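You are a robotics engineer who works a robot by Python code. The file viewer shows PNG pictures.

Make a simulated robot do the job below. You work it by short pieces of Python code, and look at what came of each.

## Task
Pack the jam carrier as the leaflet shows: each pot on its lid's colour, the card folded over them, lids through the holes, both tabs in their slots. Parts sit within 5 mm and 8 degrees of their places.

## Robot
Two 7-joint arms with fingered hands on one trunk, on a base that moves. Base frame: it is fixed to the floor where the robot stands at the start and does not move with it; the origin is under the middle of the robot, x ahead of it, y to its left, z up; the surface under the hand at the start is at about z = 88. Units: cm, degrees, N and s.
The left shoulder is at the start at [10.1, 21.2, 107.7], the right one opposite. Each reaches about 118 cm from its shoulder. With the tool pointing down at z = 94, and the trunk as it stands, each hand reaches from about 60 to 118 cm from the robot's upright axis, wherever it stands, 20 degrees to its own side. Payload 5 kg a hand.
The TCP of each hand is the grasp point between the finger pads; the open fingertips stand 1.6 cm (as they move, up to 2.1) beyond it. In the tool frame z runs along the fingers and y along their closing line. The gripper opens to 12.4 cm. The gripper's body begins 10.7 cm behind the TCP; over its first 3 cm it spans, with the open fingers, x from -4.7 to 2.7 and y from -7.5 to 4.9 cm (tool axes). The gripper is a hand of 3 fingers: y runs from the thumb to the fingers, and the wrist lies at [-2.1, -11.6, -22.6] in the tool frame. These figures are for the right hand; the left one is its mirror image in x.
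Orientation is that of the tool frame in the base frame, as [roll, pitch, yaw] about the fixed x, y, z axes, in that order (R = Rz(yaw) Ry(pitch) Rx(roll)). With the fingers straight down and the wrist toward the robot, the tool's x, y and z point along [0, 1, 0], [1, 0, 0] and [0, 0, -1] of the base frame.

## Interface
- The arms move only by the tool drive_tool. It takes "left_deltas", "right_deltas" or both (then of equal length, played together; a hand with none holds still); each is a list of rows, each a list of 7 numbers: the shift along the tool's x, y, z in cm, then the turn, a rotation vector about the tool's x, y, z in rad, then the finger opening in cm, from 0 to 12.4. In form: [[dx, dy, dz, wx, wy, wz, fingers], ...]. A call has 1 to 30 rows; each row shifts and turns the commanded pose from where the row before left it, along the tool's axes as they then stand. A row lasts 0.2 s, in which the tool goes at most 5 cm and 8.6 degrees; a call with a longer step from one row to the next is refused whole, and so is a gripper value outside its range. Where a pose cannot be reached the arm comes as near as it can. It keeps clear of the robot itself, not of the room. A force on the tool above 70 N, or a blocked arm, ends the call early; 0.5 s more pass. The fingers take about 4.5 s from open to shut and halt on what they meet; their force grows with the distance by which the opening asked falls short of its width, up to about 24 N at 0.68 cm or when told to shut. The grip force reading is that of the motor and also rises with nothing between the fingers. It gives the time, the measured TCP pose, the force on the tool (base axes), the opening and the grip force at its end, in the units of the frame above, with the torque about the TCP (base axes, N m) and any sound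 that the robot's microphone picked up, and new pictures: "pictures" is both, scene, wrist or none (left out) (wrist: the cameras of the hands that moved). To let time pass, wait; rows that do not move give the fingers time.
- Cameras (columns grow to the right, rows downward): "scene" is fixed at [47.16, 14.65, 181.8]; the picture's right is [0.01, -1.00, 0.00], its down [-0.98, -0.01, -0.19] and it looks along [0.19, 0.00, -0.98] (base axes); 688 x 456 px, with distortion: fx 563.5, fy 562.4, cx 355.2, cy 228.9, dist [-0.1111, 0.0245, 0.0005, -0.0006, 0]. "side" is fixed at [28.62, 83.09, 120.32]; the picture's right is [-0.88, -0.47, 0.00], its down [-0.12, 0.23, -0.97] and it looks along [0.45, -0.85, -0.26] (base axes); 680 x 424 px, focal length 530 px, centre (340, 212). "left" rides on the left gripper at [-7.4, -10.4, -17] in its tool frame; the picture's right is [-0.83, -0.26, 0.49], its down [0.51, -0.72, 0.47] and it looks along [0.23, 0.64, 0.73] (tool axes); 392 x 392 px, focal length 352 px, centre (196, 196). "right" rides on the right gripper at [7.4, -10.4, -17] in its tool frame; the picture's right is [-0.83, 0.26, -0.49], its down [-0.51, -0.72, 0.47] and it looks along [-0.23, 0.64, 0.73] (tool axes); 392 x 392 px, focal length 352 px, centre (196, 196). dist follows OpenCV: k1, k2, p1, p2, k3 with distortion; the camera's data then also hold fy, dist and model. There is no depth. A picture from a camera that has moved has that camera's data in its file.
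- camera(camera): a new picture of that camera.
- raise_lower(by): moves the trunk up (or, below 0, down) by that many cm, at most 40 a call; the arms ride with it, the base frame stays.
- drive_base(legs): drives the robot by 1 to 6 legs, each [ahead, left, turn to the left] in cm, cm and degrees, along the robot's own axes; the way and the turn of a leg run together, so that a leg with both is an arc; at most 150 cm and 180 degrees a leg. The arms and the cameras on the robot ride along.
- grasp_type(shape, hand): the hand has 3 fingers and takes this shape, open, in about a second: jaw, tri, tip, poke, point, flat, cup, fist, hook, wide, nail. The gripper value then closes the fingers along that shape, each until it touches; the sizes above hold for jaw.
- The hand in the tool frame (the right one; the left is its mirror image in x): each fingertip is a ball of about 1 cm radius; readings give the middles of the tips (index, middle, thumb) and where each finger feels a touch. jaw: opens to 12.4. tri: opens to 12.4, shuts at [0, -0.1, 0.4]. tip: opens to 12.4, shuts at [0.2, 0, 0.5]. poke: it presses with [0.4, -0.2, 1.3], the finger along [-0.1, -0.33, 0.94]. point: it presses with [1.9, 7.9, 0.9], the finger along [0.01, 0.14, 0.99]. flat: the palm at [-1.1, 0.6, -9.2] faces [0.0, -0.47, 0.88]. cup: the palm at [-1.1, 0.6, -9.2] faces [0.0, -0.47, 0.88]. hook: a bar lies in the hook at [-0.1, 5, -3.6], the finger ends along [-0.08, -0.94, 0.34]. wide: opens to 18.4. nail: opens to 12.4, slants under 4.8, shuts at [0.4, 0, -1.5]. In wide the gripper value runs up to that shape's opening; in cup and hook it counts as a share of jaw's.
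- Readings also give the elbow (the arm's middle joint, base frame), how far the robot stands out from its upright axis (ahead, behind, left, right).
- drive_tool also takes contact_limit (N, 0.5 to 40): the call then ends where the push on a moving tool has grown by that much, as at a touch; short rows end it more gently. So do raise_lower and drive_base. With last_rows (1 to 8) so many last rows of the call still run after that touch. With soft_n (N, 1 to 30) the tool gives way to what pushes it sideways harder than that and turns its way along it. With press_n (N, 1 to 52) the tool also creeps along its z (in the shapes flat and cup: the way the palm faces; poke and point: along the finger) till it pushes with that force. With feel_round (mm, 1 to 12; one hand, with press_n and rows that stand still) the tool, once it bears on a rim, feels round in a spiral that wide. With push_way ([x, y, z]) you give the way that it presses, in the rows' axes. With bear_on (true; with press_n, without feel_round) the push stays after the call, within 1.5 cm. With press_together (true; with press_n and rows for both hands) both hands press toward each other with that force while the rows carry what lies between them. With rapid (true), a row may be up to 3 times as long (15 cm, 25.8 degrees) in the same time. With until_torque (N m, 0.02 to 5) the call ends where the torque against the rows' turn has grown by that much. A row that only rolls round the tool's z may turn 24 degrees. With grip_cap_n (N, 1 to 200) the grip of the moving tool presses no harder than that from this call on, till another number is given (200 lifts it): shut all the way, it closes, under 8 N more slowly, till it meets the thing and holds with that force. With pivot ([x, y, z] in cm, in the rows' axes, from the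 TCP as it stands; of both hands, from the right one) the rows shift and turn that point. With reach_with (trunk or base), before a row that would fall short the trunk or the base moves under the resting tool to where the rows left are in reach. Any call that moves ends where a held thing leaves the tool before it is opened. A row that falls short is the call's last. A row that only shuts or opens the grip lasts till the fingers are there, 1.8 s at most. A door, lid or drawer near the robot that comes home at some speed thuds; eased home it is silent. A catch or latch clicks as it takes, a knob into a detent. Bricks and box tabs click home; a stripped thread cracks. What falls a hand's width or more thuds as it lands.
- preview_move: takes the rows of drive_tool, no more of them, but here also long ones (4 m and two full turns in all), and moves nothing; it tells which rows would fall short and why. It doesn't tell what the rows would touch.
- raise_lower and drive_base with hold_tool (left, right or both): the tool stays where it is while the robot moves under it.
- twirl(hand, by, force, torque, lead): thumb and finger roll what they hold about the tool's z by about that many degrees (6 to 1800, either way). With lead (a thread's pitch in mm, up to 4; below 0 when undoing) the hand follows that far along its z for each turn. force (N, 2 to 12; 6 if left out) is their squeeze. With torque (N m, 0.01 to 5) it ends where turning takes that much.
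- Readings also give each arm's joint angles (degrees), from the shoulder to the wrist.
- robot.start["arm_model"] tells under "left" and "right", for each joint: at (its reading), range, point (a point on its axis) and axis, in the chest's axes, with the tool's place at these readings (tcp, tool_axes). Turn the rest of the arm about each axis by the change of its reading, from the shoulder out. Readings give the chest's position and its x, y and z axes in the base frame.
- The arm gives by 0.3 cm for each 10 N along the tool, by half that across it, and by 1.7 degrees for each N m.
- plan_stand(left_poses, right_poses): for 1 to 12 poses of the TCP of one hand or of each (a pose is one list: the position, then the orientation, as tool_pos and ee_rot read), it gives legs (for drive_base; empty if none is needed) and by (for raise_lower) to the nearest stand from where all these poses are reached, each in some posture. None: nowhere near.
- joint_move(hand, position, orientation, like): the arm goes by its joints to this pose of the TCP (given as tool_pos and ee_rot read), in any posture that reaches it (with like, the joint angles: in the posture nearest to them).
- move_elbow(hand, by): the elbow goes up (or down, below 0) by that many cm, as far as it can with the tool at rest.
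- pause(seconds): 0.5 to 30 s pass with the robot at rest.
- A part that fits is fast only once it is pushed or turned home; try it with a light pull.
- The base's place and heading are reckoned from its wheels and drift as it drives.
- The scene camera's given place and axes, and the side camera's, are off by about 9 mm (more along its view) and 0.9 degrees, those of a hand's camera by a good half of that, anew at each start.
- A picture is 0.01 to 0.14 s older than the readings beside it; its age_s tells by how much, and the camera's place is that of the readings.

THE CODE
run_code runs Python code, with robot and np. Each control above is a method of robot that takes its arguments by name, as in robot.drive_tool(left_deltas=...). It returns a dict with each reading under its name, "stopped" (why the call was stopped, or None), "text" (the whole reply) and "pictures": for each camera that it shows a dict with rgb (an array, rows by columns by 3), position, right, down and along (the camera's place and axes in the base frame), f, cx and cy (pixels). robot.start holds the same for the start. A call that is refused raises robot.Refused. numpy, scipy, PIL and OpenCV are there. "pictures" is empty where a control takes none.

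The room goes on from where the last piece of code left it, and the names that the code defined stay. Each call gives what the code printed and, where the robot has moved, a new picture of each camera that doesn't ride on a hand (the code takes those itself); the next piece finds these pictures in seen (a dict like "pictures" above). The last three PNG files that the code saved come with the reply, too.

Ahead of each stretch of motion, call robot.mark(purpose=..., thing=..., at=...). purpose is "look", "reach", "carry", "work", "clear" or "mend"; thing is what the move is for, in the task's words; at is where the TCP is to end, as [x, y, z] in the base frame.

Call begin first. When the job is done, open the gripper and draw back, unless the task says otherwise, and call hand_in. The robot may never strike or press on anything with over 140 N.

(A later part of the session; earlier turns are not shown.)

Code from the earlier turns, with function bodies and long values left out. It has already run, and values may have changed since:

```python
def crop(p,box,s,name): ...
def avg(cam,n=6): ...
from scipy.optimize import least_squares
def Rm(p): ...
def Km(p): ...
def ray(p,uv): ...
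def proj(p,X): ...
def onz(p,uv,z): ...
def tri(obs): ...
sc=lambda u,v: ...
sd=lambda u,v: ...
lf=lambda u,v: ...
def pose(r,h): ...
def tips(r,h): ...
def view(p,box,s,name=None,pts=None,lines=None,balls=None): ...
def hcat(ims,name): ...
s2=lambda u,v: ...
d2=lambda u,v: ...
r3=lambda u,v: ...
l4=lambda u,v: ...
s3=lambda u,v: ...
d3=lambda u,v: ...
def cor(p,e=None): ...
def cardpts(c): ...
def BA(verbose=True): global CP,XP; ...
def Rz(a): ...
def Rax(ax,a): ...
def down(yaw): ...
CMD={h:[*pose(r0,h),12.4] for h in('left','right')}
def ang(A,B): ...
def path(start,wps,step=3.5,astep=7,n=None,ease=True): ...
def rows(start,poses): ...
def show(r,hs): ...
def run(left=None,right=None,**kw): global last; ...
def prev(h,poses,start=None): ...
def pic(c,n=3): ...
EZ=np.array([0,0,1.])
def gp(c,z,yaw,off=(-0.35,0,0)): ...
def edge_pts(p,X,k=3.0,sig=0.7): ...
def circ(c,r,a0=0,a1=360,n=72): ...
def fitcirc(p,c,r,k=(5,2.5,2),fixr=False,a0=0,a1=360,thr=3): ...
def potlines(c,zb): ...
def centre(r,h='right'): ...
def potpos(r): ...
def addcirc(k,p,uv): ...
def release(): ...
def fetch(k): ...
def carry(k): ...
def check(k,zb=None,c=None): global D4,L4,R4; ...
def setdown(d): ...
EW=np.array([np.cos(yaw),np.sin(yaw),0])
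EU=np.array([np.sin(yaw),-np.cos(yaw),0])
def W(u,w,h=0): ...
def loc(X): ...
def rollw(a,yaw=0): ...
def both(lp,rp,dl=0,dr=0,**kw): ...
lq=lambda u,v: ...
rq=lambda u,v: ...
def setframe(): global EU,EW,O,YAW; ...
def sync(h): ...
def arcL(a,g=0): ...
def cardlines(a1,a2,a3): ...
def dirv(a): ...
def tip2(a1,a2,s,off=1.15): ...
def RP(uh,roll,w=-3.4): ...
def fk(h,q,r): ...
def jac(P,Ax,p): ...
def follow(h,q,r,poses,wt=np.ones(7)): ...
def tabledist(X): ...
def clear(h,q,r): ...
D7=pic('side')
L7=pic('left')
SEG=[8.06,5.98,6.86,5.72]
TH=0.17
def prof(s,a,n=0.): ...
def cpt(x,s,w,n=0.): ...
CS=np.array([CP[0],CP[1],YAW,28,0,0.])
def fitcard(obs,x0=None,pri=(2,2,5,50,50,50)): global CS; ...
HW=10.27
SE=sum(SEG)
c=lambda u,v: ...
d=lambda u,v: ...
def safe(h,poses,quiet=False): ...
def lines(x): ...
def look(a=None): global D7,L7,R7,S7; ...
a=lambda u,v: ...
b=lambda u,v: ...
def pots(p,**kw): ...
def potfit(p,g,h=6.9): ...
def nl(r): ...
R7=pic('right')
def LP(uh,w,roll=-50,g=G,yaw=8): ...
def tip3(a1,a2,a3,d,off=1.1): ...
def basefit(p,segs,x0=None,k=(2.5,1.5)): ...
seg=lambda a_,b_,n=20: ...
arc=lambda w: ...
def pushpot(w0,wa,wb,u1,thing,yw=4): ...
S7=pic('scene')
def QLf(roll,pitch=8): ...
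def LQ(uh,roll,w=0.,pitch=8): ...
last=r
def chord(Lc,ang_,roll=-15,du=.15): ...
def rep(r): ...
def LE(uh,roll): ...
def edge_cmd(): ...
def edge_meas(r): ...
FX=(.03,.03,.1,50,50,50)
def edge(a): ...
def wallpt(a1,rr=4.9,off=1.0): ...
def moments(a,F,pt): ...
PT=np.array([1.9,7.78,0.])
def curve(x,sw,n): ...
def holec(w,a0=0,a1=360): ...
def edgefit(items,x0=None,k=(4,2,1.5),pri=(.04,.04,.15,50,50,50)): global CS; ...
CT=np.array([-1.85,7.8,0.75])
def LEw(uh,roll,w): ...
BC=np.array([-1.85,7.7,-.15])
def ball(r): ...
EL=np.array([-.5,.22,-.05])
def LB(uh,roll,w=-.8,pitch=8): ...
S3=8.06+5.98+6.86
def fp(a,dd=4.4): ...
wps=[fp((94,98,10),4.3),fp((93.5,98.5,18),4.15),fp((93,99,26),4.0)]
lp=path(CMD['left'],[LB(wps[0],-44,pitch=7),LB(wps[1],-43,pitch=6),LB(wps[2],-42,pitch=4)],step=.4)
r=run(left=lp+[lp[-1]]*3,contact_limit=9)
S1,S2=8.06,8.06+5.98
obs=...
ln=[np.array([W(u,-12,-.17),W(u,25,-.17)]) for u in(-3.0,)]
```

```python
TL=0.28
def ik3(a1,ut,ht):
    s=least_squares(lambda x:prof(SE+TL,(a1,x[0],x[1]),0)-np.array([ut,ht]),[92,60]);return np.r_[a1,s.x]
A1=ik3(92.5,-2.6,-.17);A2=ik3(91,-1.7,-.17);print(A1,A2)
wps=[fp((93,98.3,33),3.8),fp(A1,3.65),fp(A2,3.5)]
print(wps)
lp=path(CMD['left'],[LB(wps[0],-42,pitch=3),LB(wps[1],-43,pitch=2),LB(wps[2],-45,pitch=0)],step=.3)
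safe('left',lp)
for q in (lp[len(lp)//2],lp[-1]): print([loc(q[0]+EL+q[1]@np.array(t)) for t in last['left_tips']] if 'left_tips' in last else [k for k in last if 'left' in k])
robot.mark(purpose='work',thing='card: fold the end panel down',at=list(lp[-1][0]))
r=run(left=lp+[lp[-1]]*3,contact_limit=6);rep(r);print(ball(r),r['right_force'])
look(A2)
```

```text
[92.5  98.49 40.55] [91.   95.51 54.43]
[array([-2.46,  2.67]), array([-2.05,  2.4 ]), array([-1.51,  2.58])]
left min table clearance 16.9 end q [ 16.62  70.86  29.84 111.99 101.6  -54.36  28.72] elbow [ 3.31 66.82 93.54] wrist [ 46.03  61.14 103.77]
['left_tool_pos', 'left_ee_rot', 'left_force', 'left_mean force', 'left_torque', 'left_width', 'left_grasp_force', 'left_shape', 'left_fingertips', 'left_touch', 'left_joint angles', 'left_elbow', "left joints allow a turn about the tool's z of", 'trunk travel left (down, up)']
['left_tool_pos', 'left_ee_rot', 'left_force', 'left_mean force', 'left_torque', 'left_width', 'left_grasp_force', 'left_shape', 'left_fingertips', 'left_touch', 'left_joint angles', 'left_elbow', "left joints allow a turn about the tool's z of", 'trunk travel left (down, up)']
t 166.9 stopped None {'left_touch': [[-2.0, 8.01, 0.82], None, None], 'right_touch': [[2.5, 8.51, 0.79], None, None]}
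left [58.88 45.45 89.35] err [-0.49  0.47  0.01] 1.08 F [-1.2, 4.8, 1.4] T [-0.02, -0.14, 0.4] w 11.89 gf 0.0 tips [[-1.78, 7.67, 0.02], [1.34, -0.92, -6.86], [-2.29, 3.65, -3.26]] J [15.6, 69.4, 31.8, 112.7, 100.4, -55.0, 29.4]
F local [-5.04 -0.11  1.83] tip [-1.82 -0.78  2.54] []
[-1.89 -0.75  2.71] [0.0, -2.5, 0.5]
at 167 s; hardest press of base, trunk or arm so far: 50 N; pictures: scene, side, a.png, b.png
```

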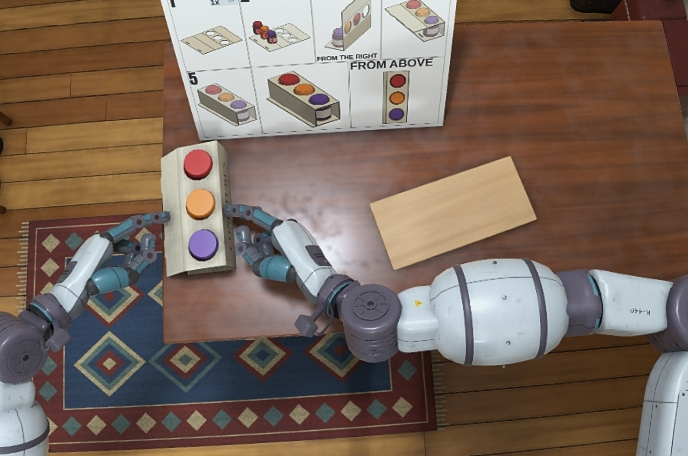

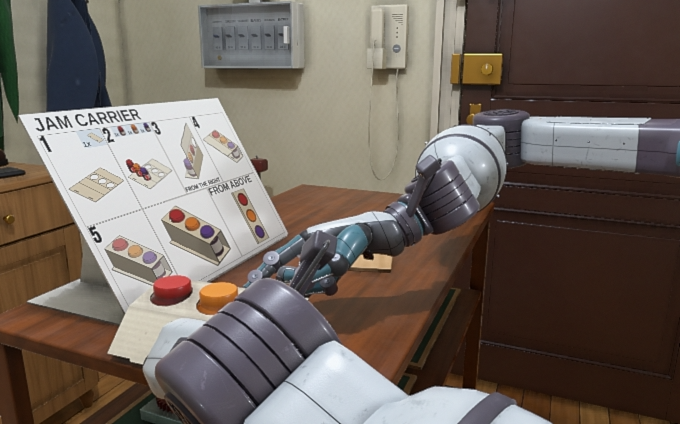

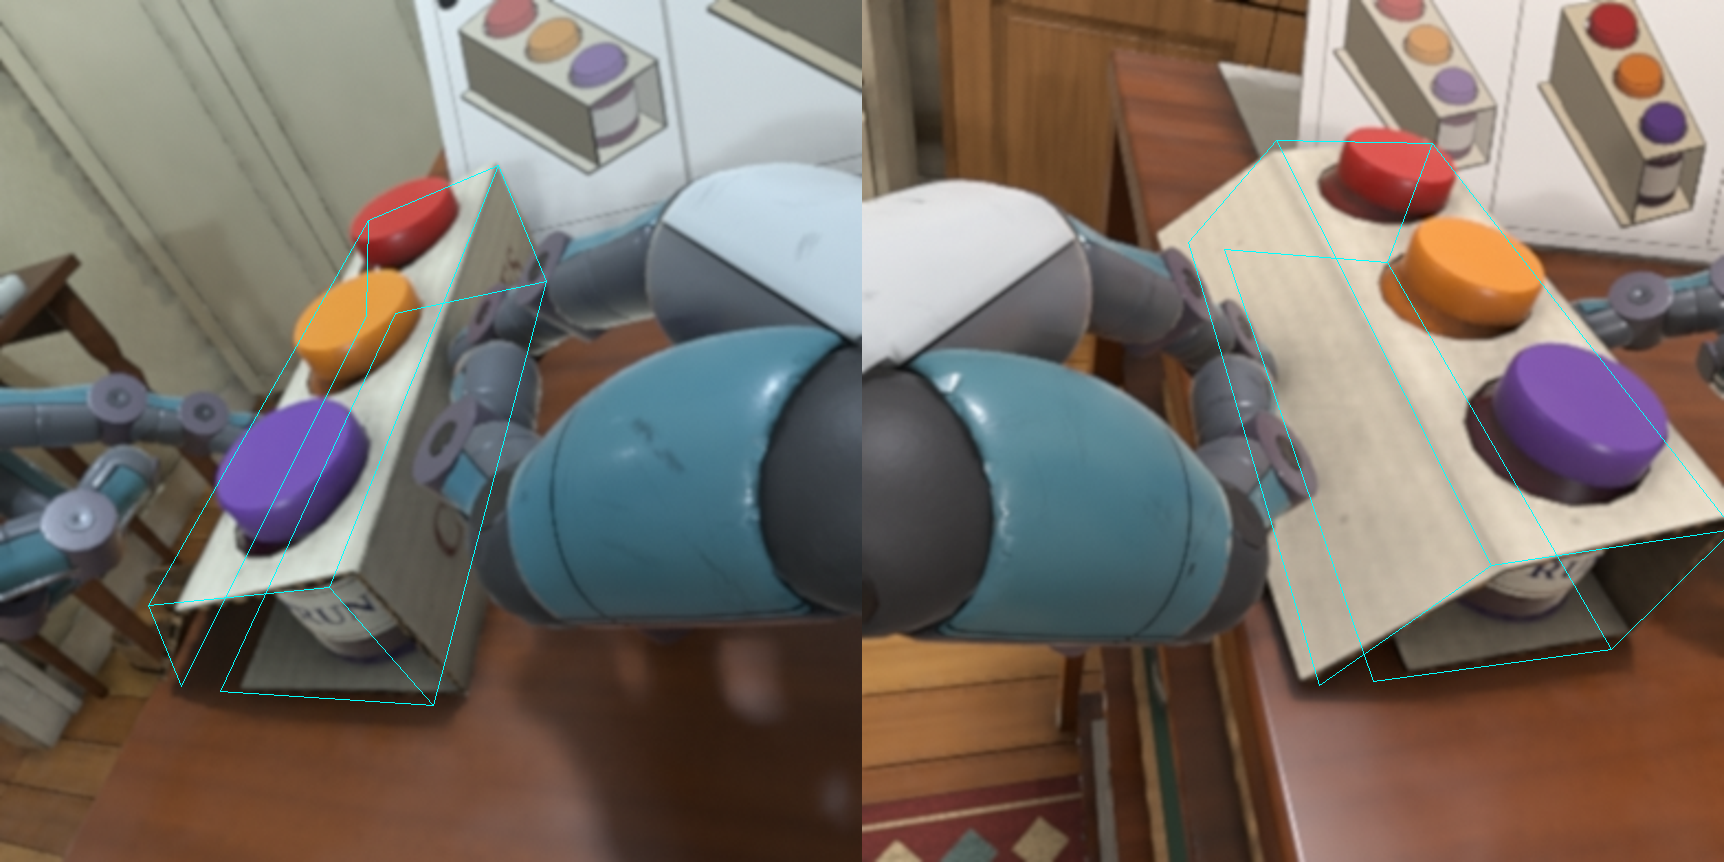

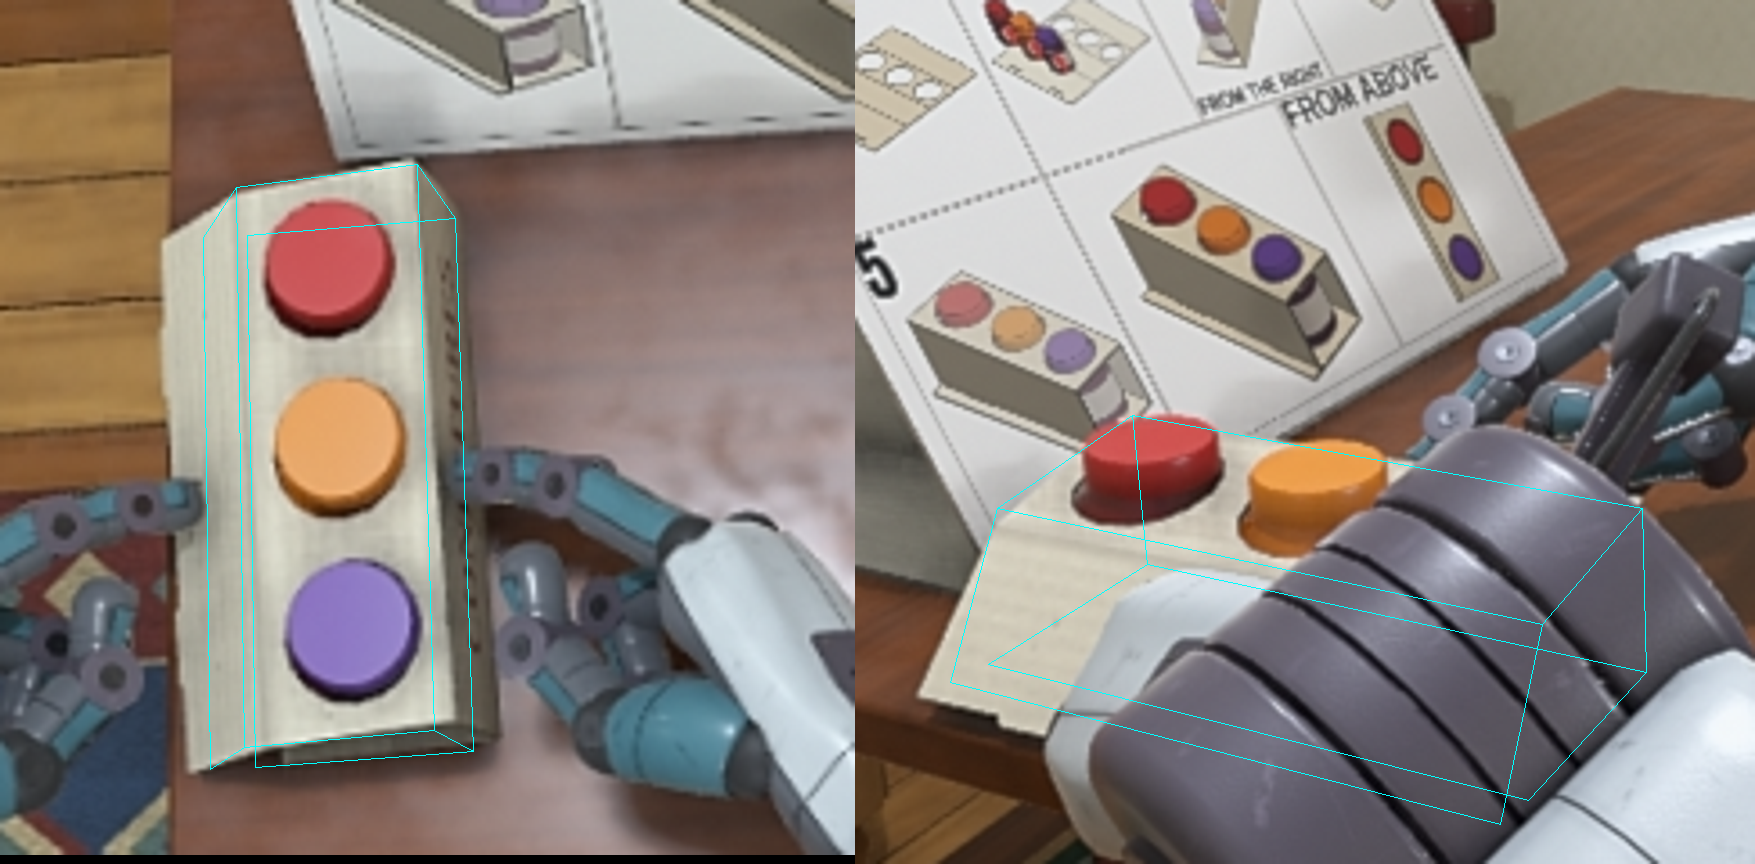

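```python
obs=[(S7,a(162,239),(SE,HW,TH)),(S7,a(188,773),(SE,-HW,TH)),(S7,a(238,186),(S3,HW,TH)),(S7,a(414,159),(S2,HW,TH)),(S7,a(455,724),(S2,-HW,TH)),(S7,a(499,741),(S1,-HW,TH)),
(L7,d(1158,238),(SE,HW,TH)),(L7,d(1301,680),(SE,-HW,TH)),(L7,d(1277,149),(S3,HW,TH)),(L7,d(1522,562),(S3,-HW,TH)),(L7,d(1408,669),(0,-HW,0)),
(D7,b(917,697),(SE,HW,TH)),(D7,b(995,521),(S3,HW,TH)),(R7,c(178,607),(S3,-HW,TH)),(R7,c(358,570),(S2,-HW,TH)),(R7,c(241,685),(0,-HW,0)),(R7,c(462,695),(S1,-HW,TH/2))]
CS_old=CS.copy()
fitcard(obs,x0=np.r_[CS[:3],93,99,35])
print(fp(CS[3:],3.6),prof(SE+TL,CS[3:],0),prof(S3,CS[3:],TH/2),ball(last),loc(tips(last,'right')),loc(tips(last,'left')))
rep(last)
for h in('left','right'):
    p,Q=pose(last,h);print(h,loc(p+Q@np.array(last[h+'_touch'][0])))
TE=[cpt(np.r_[CS_old[:3],0,0,0],-3.1,w,TH) for w in(-12,12)];print([loc(x) for x in TE])
ln=lines(CS)+[np.array(TE)]
hcat([view(cor(L7),(110,40,392,330),3,lines=ln),view(cor(D7),(90,310,160,380),11,lines=ln)],'a.png')
```

```text
card [67.78 42.86  8.03 93.83 96.97 34.5 ] res [ 0.62 -0.64  0.42 -0.9   0.1   0.39  0.45 -0.92 -0.17 -1.59 -0.25 -0.63  0.45 -3.6   0.49 -0.33 -2.32 -0.21 -7.5   3.2  -2.02  1.27 -0.03 -2.05 -0.35 -0.05
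 -0.32  1.11  0.83  1.21  0.36  1.59  1.35 -0.59]
[-2.38  2.8 ] [-3.24  0.27] [0.92 4.6 ] [-2.47 -0.79  2.71] [[  9.    -1.73   5.07]
 [ 16.21 -10.69   6.34]
 [ 11.15  -5.86   7.28]] [[-2.39 -0.82  2.54]
 [-9.64 -9.29  5.11]
 [-4.44 -4.82  5.18]]
F local [-5.04  0.07  1.83] tip [-2.39 -0.82  2.54] []
left [-1.67 -0.49  2.13]
right [ 7.96 -0.87  5.18]
[array([ -4.08, -11.98,  -0.17]), array([-3.21, 12.  , -0.17])]
at 167 s; hardest press of base, trunk or arm so far: 50 N; pictures: a.png
```

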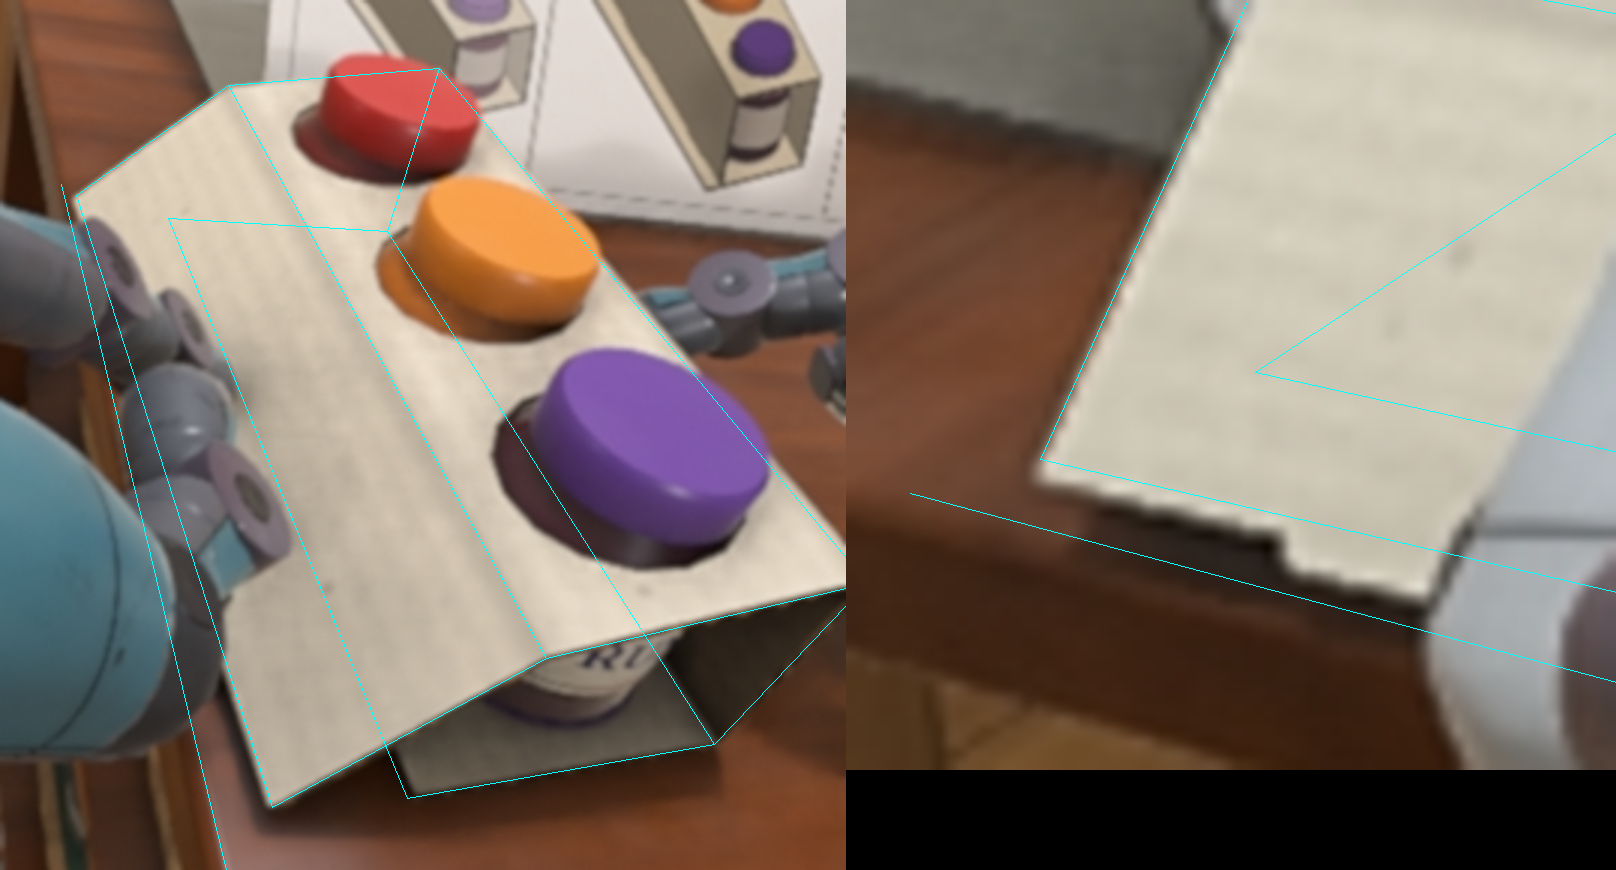

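```python
print(loc(CMD['left'][0]+EL+CMD['left'][1]@BC))
A1=ik3(92,-1.9,-.17);A2=ik3(91,-0.6,-.17);print(A1,A2)
wps=[fp(A1,3.3)+[.65,0],fp(A2,2.7)+[.45,0]]
print(wps)
lp=path(CMD['left'],[LB(wps[0],-47,w=-.9,pitch=0),LB(wps[1],-50,w=-.9,pitch=0)],step=.25)
safe('left',lp)
robot.mark(purpose='work',thing='card: fold the end panel toward the slots',at=list(lp[-1][0]))
r=run(left=lp+[lp[-1]]*3,contact_limit=11);rep(r);print(ball(r),r['right_force'])
look(A2)
```

```text
[-2.08 -0.85  2.58]
[92.   94.96 52.87] [91.   91.59 70.11]
[array([-0.9 ,  2.75]), array([-0.29,  3.33])]
left min table clearance 15.5 end q [ 16.92  69.33  29.07 114.18 101.37 -51.21  33.3 ] elbow [ 3.01 66.42 92.33] wrist [ 45.5   59.63 102.84]
t 170.1 stopped None {'left_touch': [[-2.17, 8.05, 0.65], None, None], 'right_touch': [[2.45, 8.52, 0.72], None, None]}
left [59.18 43.43 90.06] err [-0.39  0.65  0.08] 1.3 F [-0.8, 9.3, 1.2] T [-0.14, -0.21, 0.75] w 0.04 gf 0.0 tips [[-1.88, 7.77, 0.05], [1.34, -0.92, -6.86], [-2.29, 3.65, -3.26]] J [15.6, 68.2, 31.3, 114.9, 99.9, -51.7, 34.6]
F local [-9.93 -0.22  2.54] tip [-0.7  -0.65  3.39] []
[-0.87 -0.72  3.49] [2.2, -8.4, 0.1]
at 170 s; hardest press of base, trunk or arm so far: 50 N; pictures: scene, side, a.png, b.png
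```

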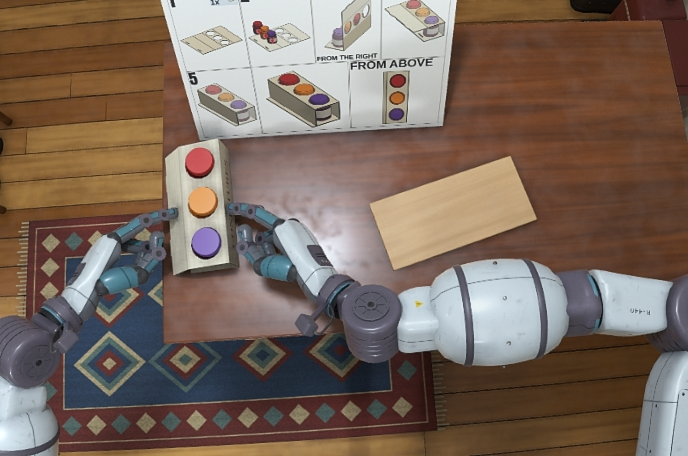

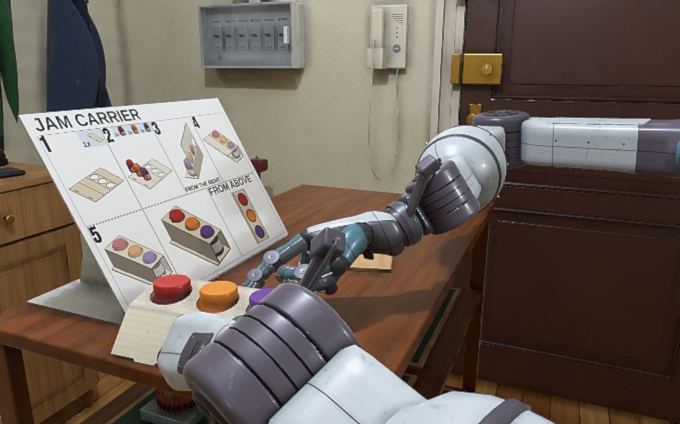

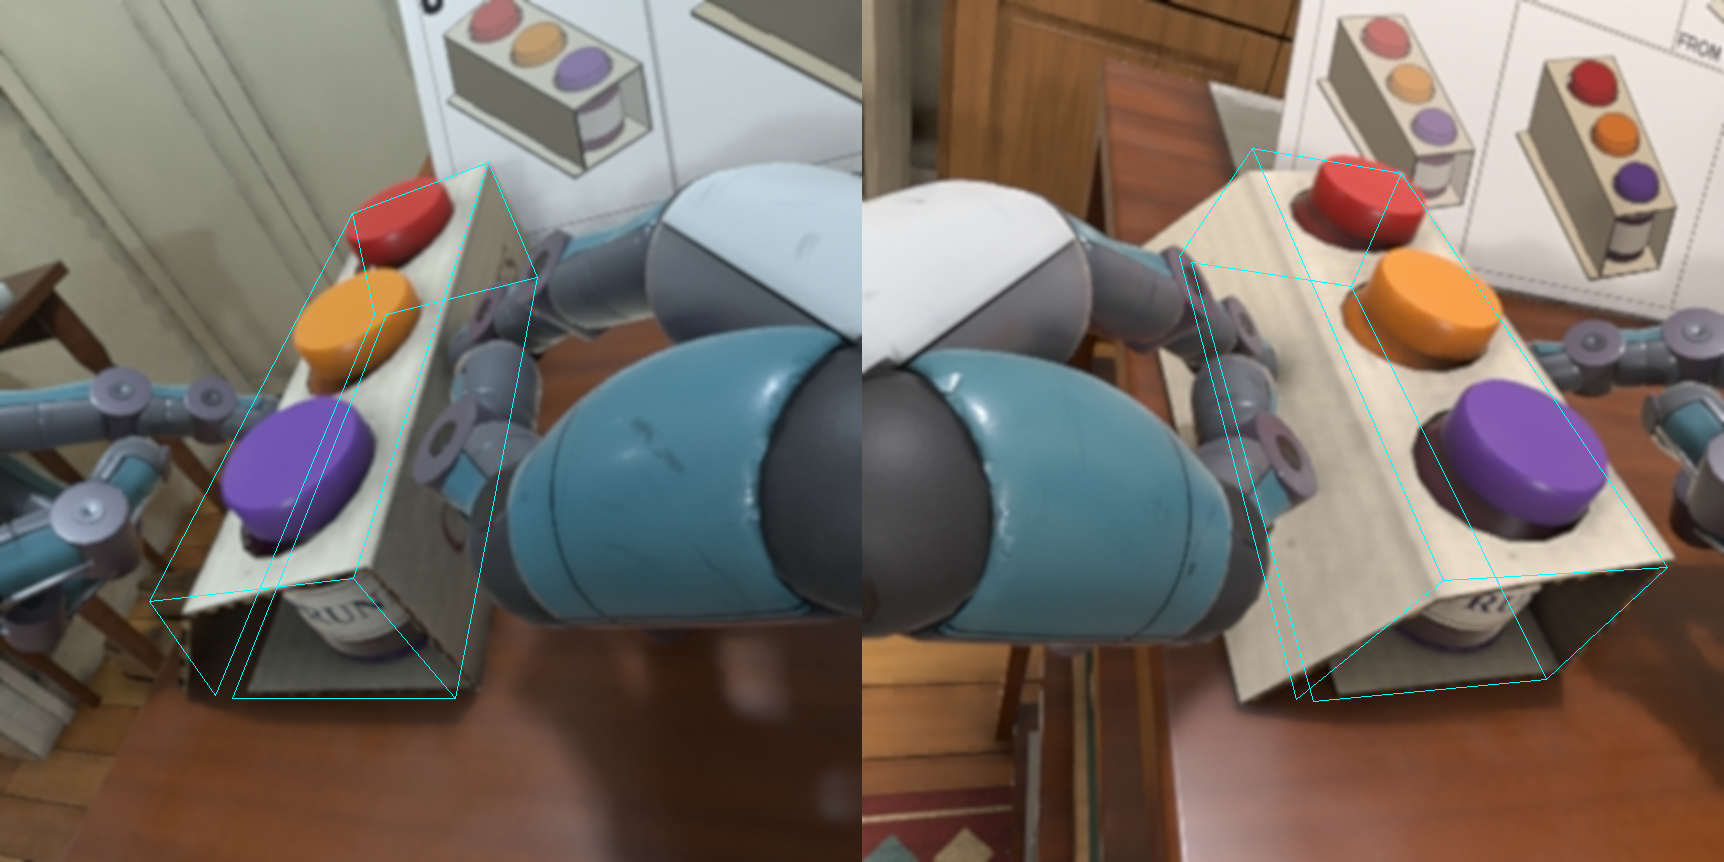

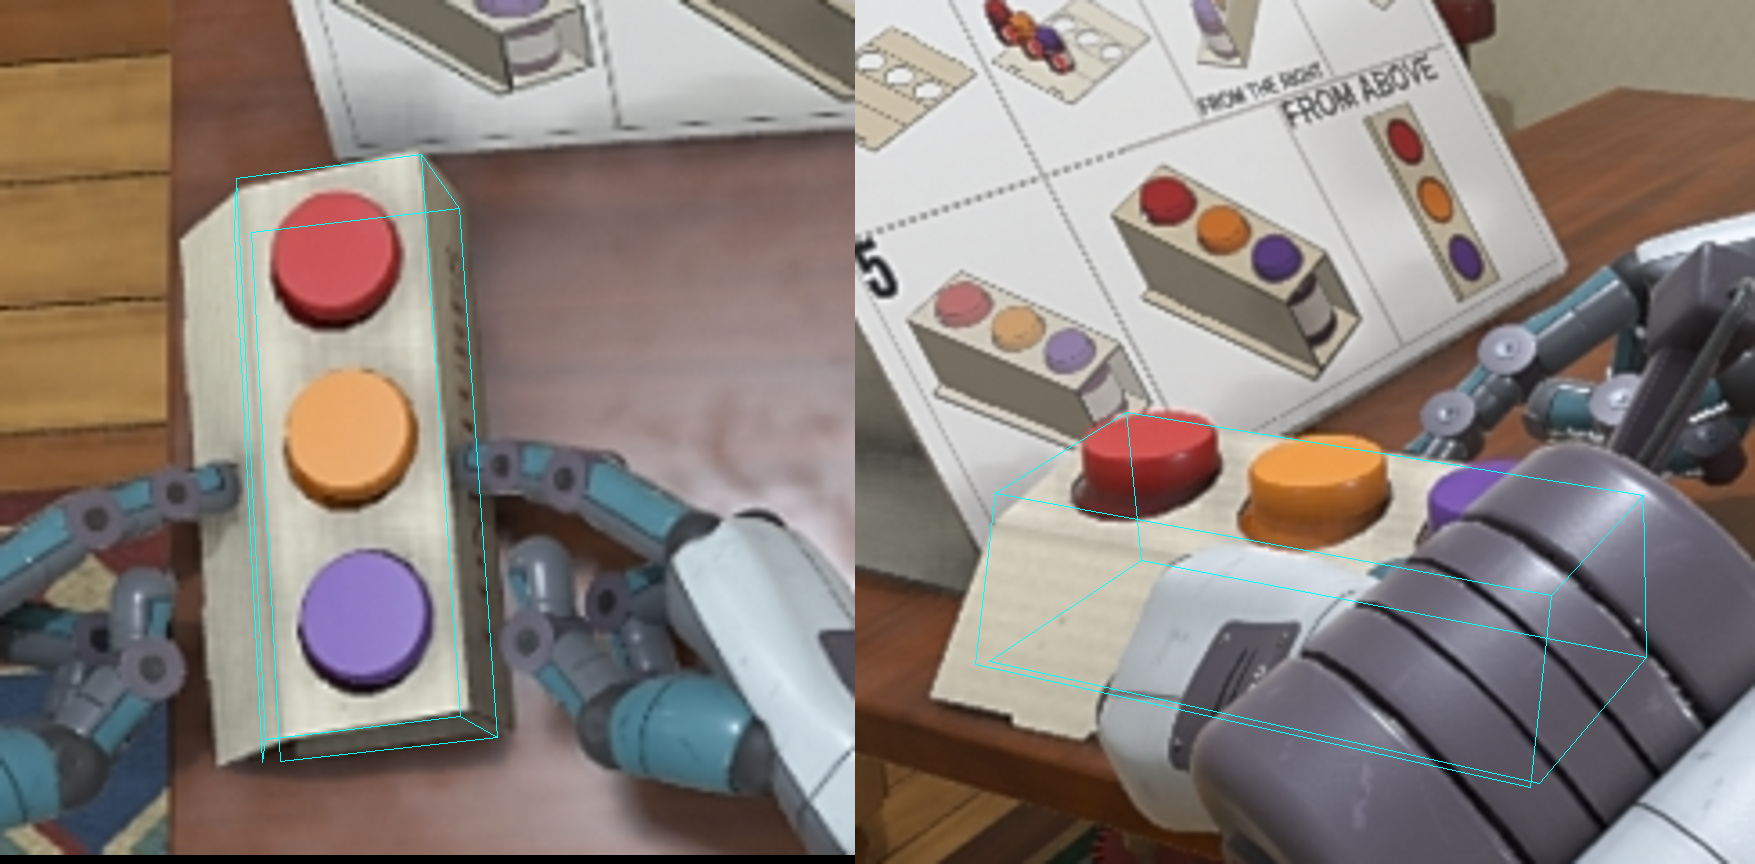

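```python
obs=[(S7,a(180,240),(SE,HW,TH)),(S7,a(217,766),(SE,-HW,TH)),(S7,a(243,183),(S3,HW,TH)),(S7,a(420,151),(S2,HW,TH)),(S7,a(471,712),(S2,-HW,TH)),(S7,a(514,729),(S1,-HW,TH)),
(L7,d(1242,702),(SE,-HW,TH)),(L7,d(1247,172),(S3,HW,TH)),(L7,d(1455,585),(S3,-HW,TH)),(L7,d(1336,693),(0,-HW,0)),(L7,d(1674,557),(S2,-HW,TH)),
(D7,b(930,696),(SE,HW,TH)),(D7,b(996,514),(S3,HW,TH)),(R7,c(183,612),(S3,-HW,TH)),(R7,c(368,566),(S2,-HW,TH)),(R7,c(246,690),(0,-HW,0)),(R7,c(477,690),(S1,-HW,TH/2))]
fitcard(obs,x0=np.r_[CS[:3],93,97,42])
def state():
    print('tab',prof(SE+TL,CS[3:],0),'c3',prof(S3,CS[3:],TH/2),'ball',ball(last),'cmd',loc(CMD['left'][0]+EL+CMD['left'][1]@BC))
    for h in('left','right'):
        p,Q=pose(last,h);t=last.get(h+'_touch')
        print(h,'tips',loc(tips(last,h)).round(2).tolist(),'touch',[None if x is None else loc(p+Q@np.array(x)) for x in (t or [])],'F',np.array(last.get(h+'_mean force',last[h+'_force']))@np.array([EU,EW,EZ]).T)
state()
```

```text
card [67.94 42.48  9.28 93.42 97.   39.58] res [ 0.27 -0.97  0.44 -0.1   0.13  0.09  0.34 -0.89  0.4  -1.18  0.02 -0.09  0.26 -1.24 -0.52 -2.65 -6.16  4.8  -0.63  0.46 -0.3   0.75 -0.15 -2.05 -0.27  0.65
 -0.16  0.46  2.55  0.76  0.79  1.8   0.03 -0.31]
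tab [-2.83 -0.01] c3 [0.96 4.64] ball [-1.29 -0.8   3.49] cmd [-0.71 -0.99  3.33]
left tips [[-1.11, -0.73, 3.39], [-8.48, -9.43, 5.31], [-3.39, -4.86, 5.81]] touch [array([-0.47, -0.45,  3.23]), None, None] F [-9.93 -0.01  2.54]
right tips [[8.84, -1.7, 5.07], [15.65, -11.07, 6.24], [10.79, -6.03, 7.16]] touch [array([ 7.89, -0.93,  5.03]), None, None] F [ 7.15  1.11 -0.45]
at 170 s; hardest press of base, trunk or arm so far: 50 N; pictures: none, as the robot has not moved
```

```python
A0=CS[3:].copy();A1=ik3(93,-1.8,-.17);A2=ik3(92.5,-0.4,-.17);print(A1,A2)
w0=fp(A0,4.3)+[.2,-.15];w1=fp(A1,4.1)+[.7,-.1];w2=fp(A2,3.85)+[.6,-.05]
print(w0,w1,w2)
l1=path(CMD['left'],[LB(w0,-48,w=-.7,pitch=0)],step=.5)
l2=path(l1[-1],[LB(w1,-48,w=-.65,pitch=0),LB(w2,-48,w=-.65,pitch=0)],step=.25)
lp=l1+l2
rp=path(CMD['right'],[[CMD['right'][0]+0.2*EU,CMD['right'][1],12.4]],n=3)
safe('left',lp);print(len(lp))
robot.mark(purpose='work',thing='card: fold the end panel toward the slots',at=list(lp[-1][0]))
r=both(lp+[lp[-1]]*3,rp,contact_limit=14);rep(r);print(ball(r),r['right_force'])
look(A2)
```

```text
[93.   92.94 56.25] [92.5  89.26 74.5 ]
[-2.44  1.9 ] [-1.25  1.96] [-0.43  2.15]
left min table clearance 14.4 end q [ 16.03  70.25  28.23 115.22  97.88 -49.49  35.76] elbow [ 3.06 66.65 92.97] wrist [ 45.58  58.52 102.34]
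15
t 173.9 stopped None {'left_touch': [[-1.92, 7.99, 0.57], None, None], 'right_touch': [[2.4, 8.64, 0.76], None, None]}
left [59.55 43.26 88.99] err [-0.4   0.82  0.15] 2.42 F [-1.6, 15.6, 3.3] T [-0.17, -0.26, 1.29] w 0.04 gf 0.0 tips [[-1.88, 8.01, -0.03], [1.34, -0.92, -6.86], [-2.29, 3.65, -3.26]] J [14.7, 68.3, 30.8, 116.0, 95.4, -49.9, 37.8]
right [60.14 31.55 91.77] err [ 0.29 -0.35  0.3 ] 2.23 F [1.8, -12.2, 0.0] T [0.17, 0.04, -1.08] w 0.0 gf 0.1 tips [[1.76, 7.85, 0.01], [-1.44, -0.94, -7.02], [2.31, 3.68, -3.22]] J [124.4, 18.5, -94.1, 115.1, 28.9, -49.3, 137.1]
F local [-15.32  -0.16   2.53] tip [-1.22 -0.12  2.39] []
[-1.32 -0.43  2.44] [1.8, -12.2, 0.0]
at 174 s; hardest press of base, trunk or arm so far: 50 N; pictures: scene, side, a.png, b.png
```

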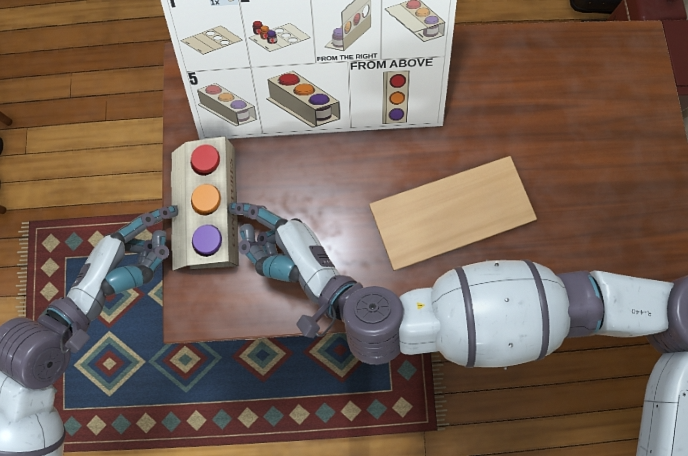

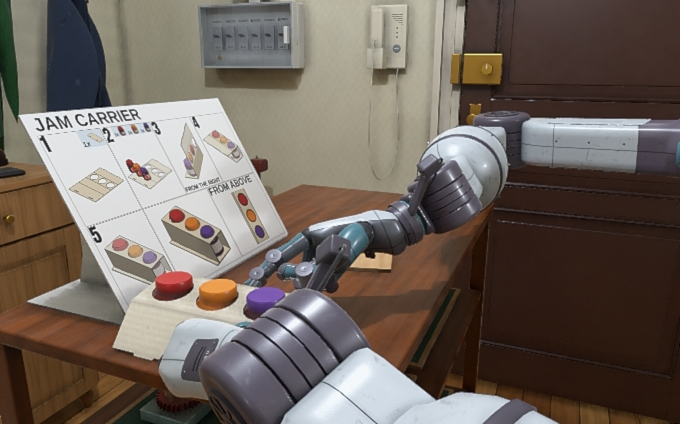

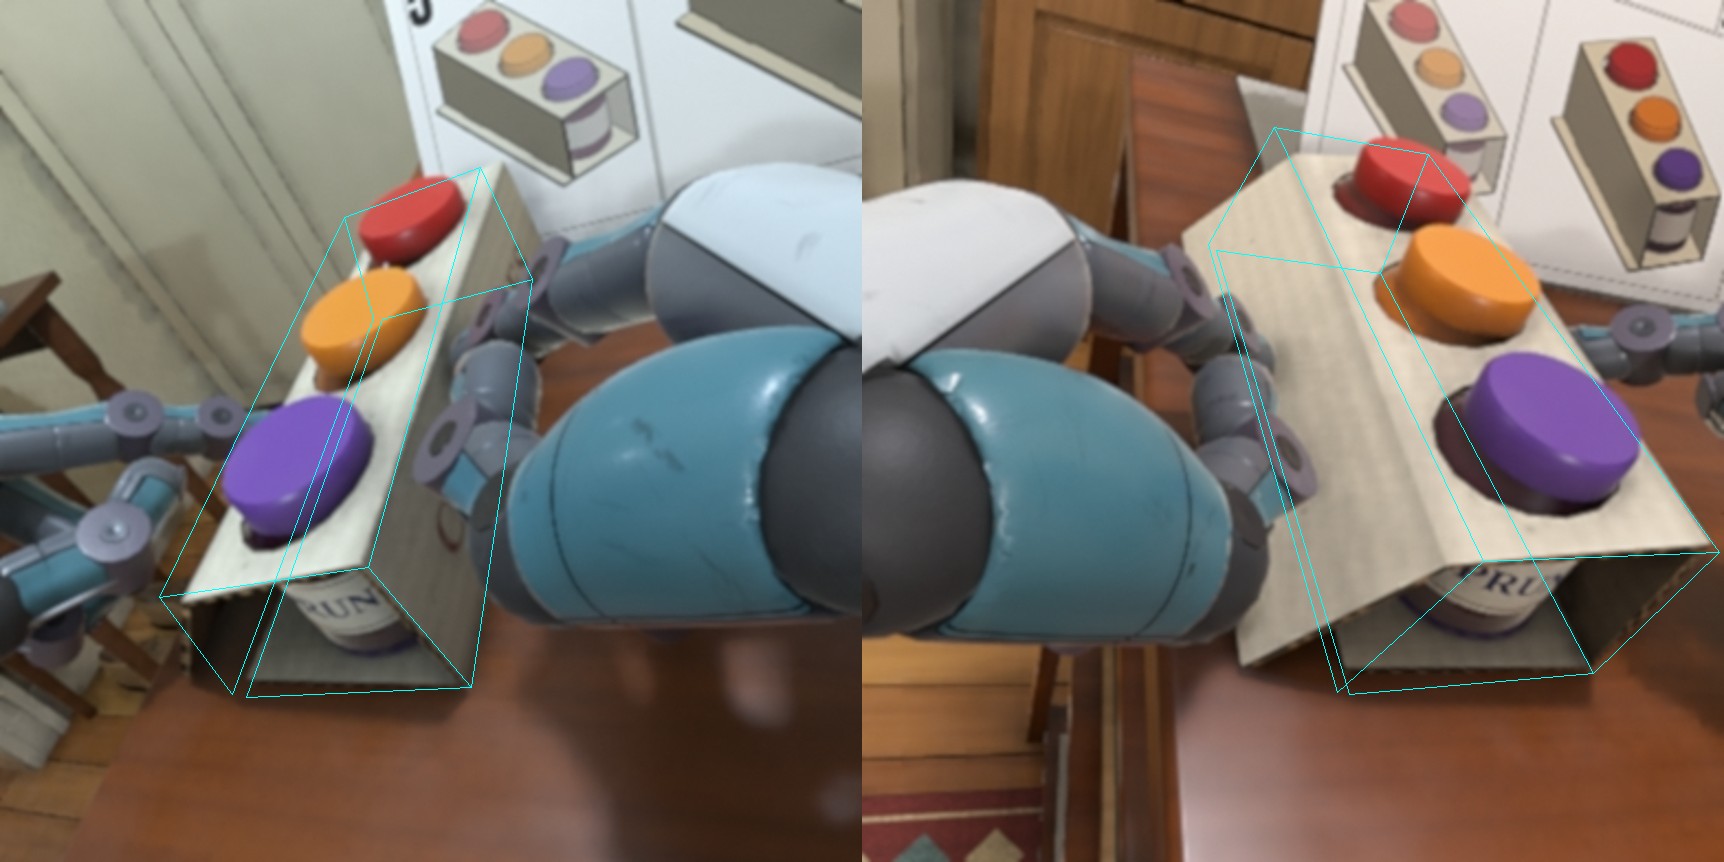

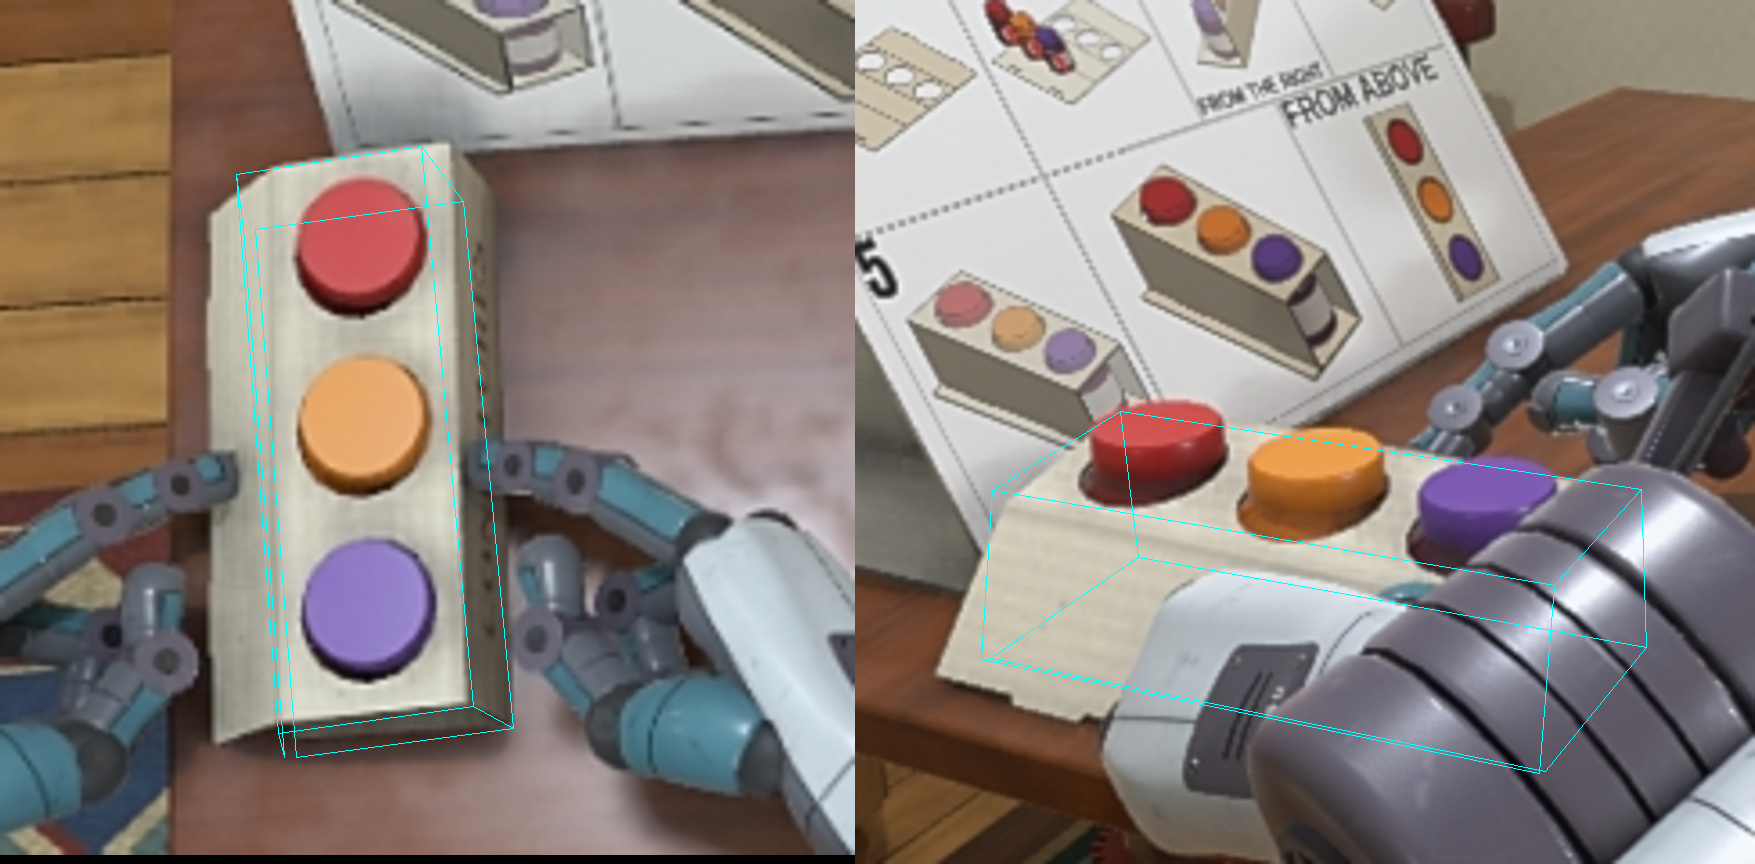

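```python
obs=[(S7,a(210,215),(SE,HW,TH)),(S7,a(215,745),(SE,-HW,TH)),(S7,a(273,165),(S3,HW,TH)),(S7,a(450,143),(S2,HW,TH)),(S7,a(471,706),(S2,-HW,TH)),(S7,a(512,727),(S1,-HW,TH)),
(L7,d(1241,666),(SE,-HW,TH)),(L7,d(1182,235),(SE,HW,TH)),(L7,d(1291,154),(S3,HW,TH)),(L7,d(1455,563),(S3,-HW,TH)),(L7,d(1345,666),(0,-HW,0)),(L7,d(1711,550),(S2,-HW,TH)),
(D7,b(937,678),(SE,HW,TH)),(D7,b(1007,503),(S3,HW,TH)),(R7,c(183,600),(S3,-HW,TH)),(R7,c(367,567),(S2,-HW,TH)),(R7,c(248,680),(0,-HW,0)),(R7,c(471,687),(S1,-HW,TH/2)),(R7,c(501,162),(S2,HW,TH))]
fitcard(obs,x0=np.r_[CS[:3],93,97,42]);state()
hcat([view(cor(L7),(160,200,392,330),4.2,lines=None),view(cor(R7),(70,200,240,330),4.2,lines=None)],'a.png')
hcat([view(cor(D7),(100,260,260,370),7,lines=lines(CS))],'b.png')
```

```text
card [68.59 41.95  5.77 94.64 95.72 40.45] res [ 0.22 -0.15  0.21  0.17 -0.02  0.4   0.4  -0.4  -0.63 -0.4   0.27 -0.12  0.54  1.26 -0.98 -2.85  0.15 -1.97 -2.51  2.17 -0.32  3.04  0.65 -0.2   0.29 -2.55
 -0.31 -0.55  0.24  0.17 -1.6  -1.05  1.09 -0.02 -0.17 -0.83  1.58 -1.58]
tab [-2.9  -0.06] c3 [0.83 4.64] ball [-1.88 -1.11  2.44] cmd [-0.97 -1.27  2.15]
left tips [[-1.8, -0.79, 2.39], [-8.11, -10.43, 4.41], [-3.49, -5.37, 4.79]] touch [array([-1.33, -0.76,  2.02]), None, None] F [-15.28  -1.1    2.53]
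right tips [[8.76, -1.58, 5.13], [16.07, -10.63, 6.44], [10.97, -5.84, 7.4]] touch [array([ 7.8 , -0.76,  5.24]), None, None] F [12.31 -0.2  -0.06]
at 174 s; hardest press of base, trunk or arm so far: 50 N; pictures: a.png, b.png
```

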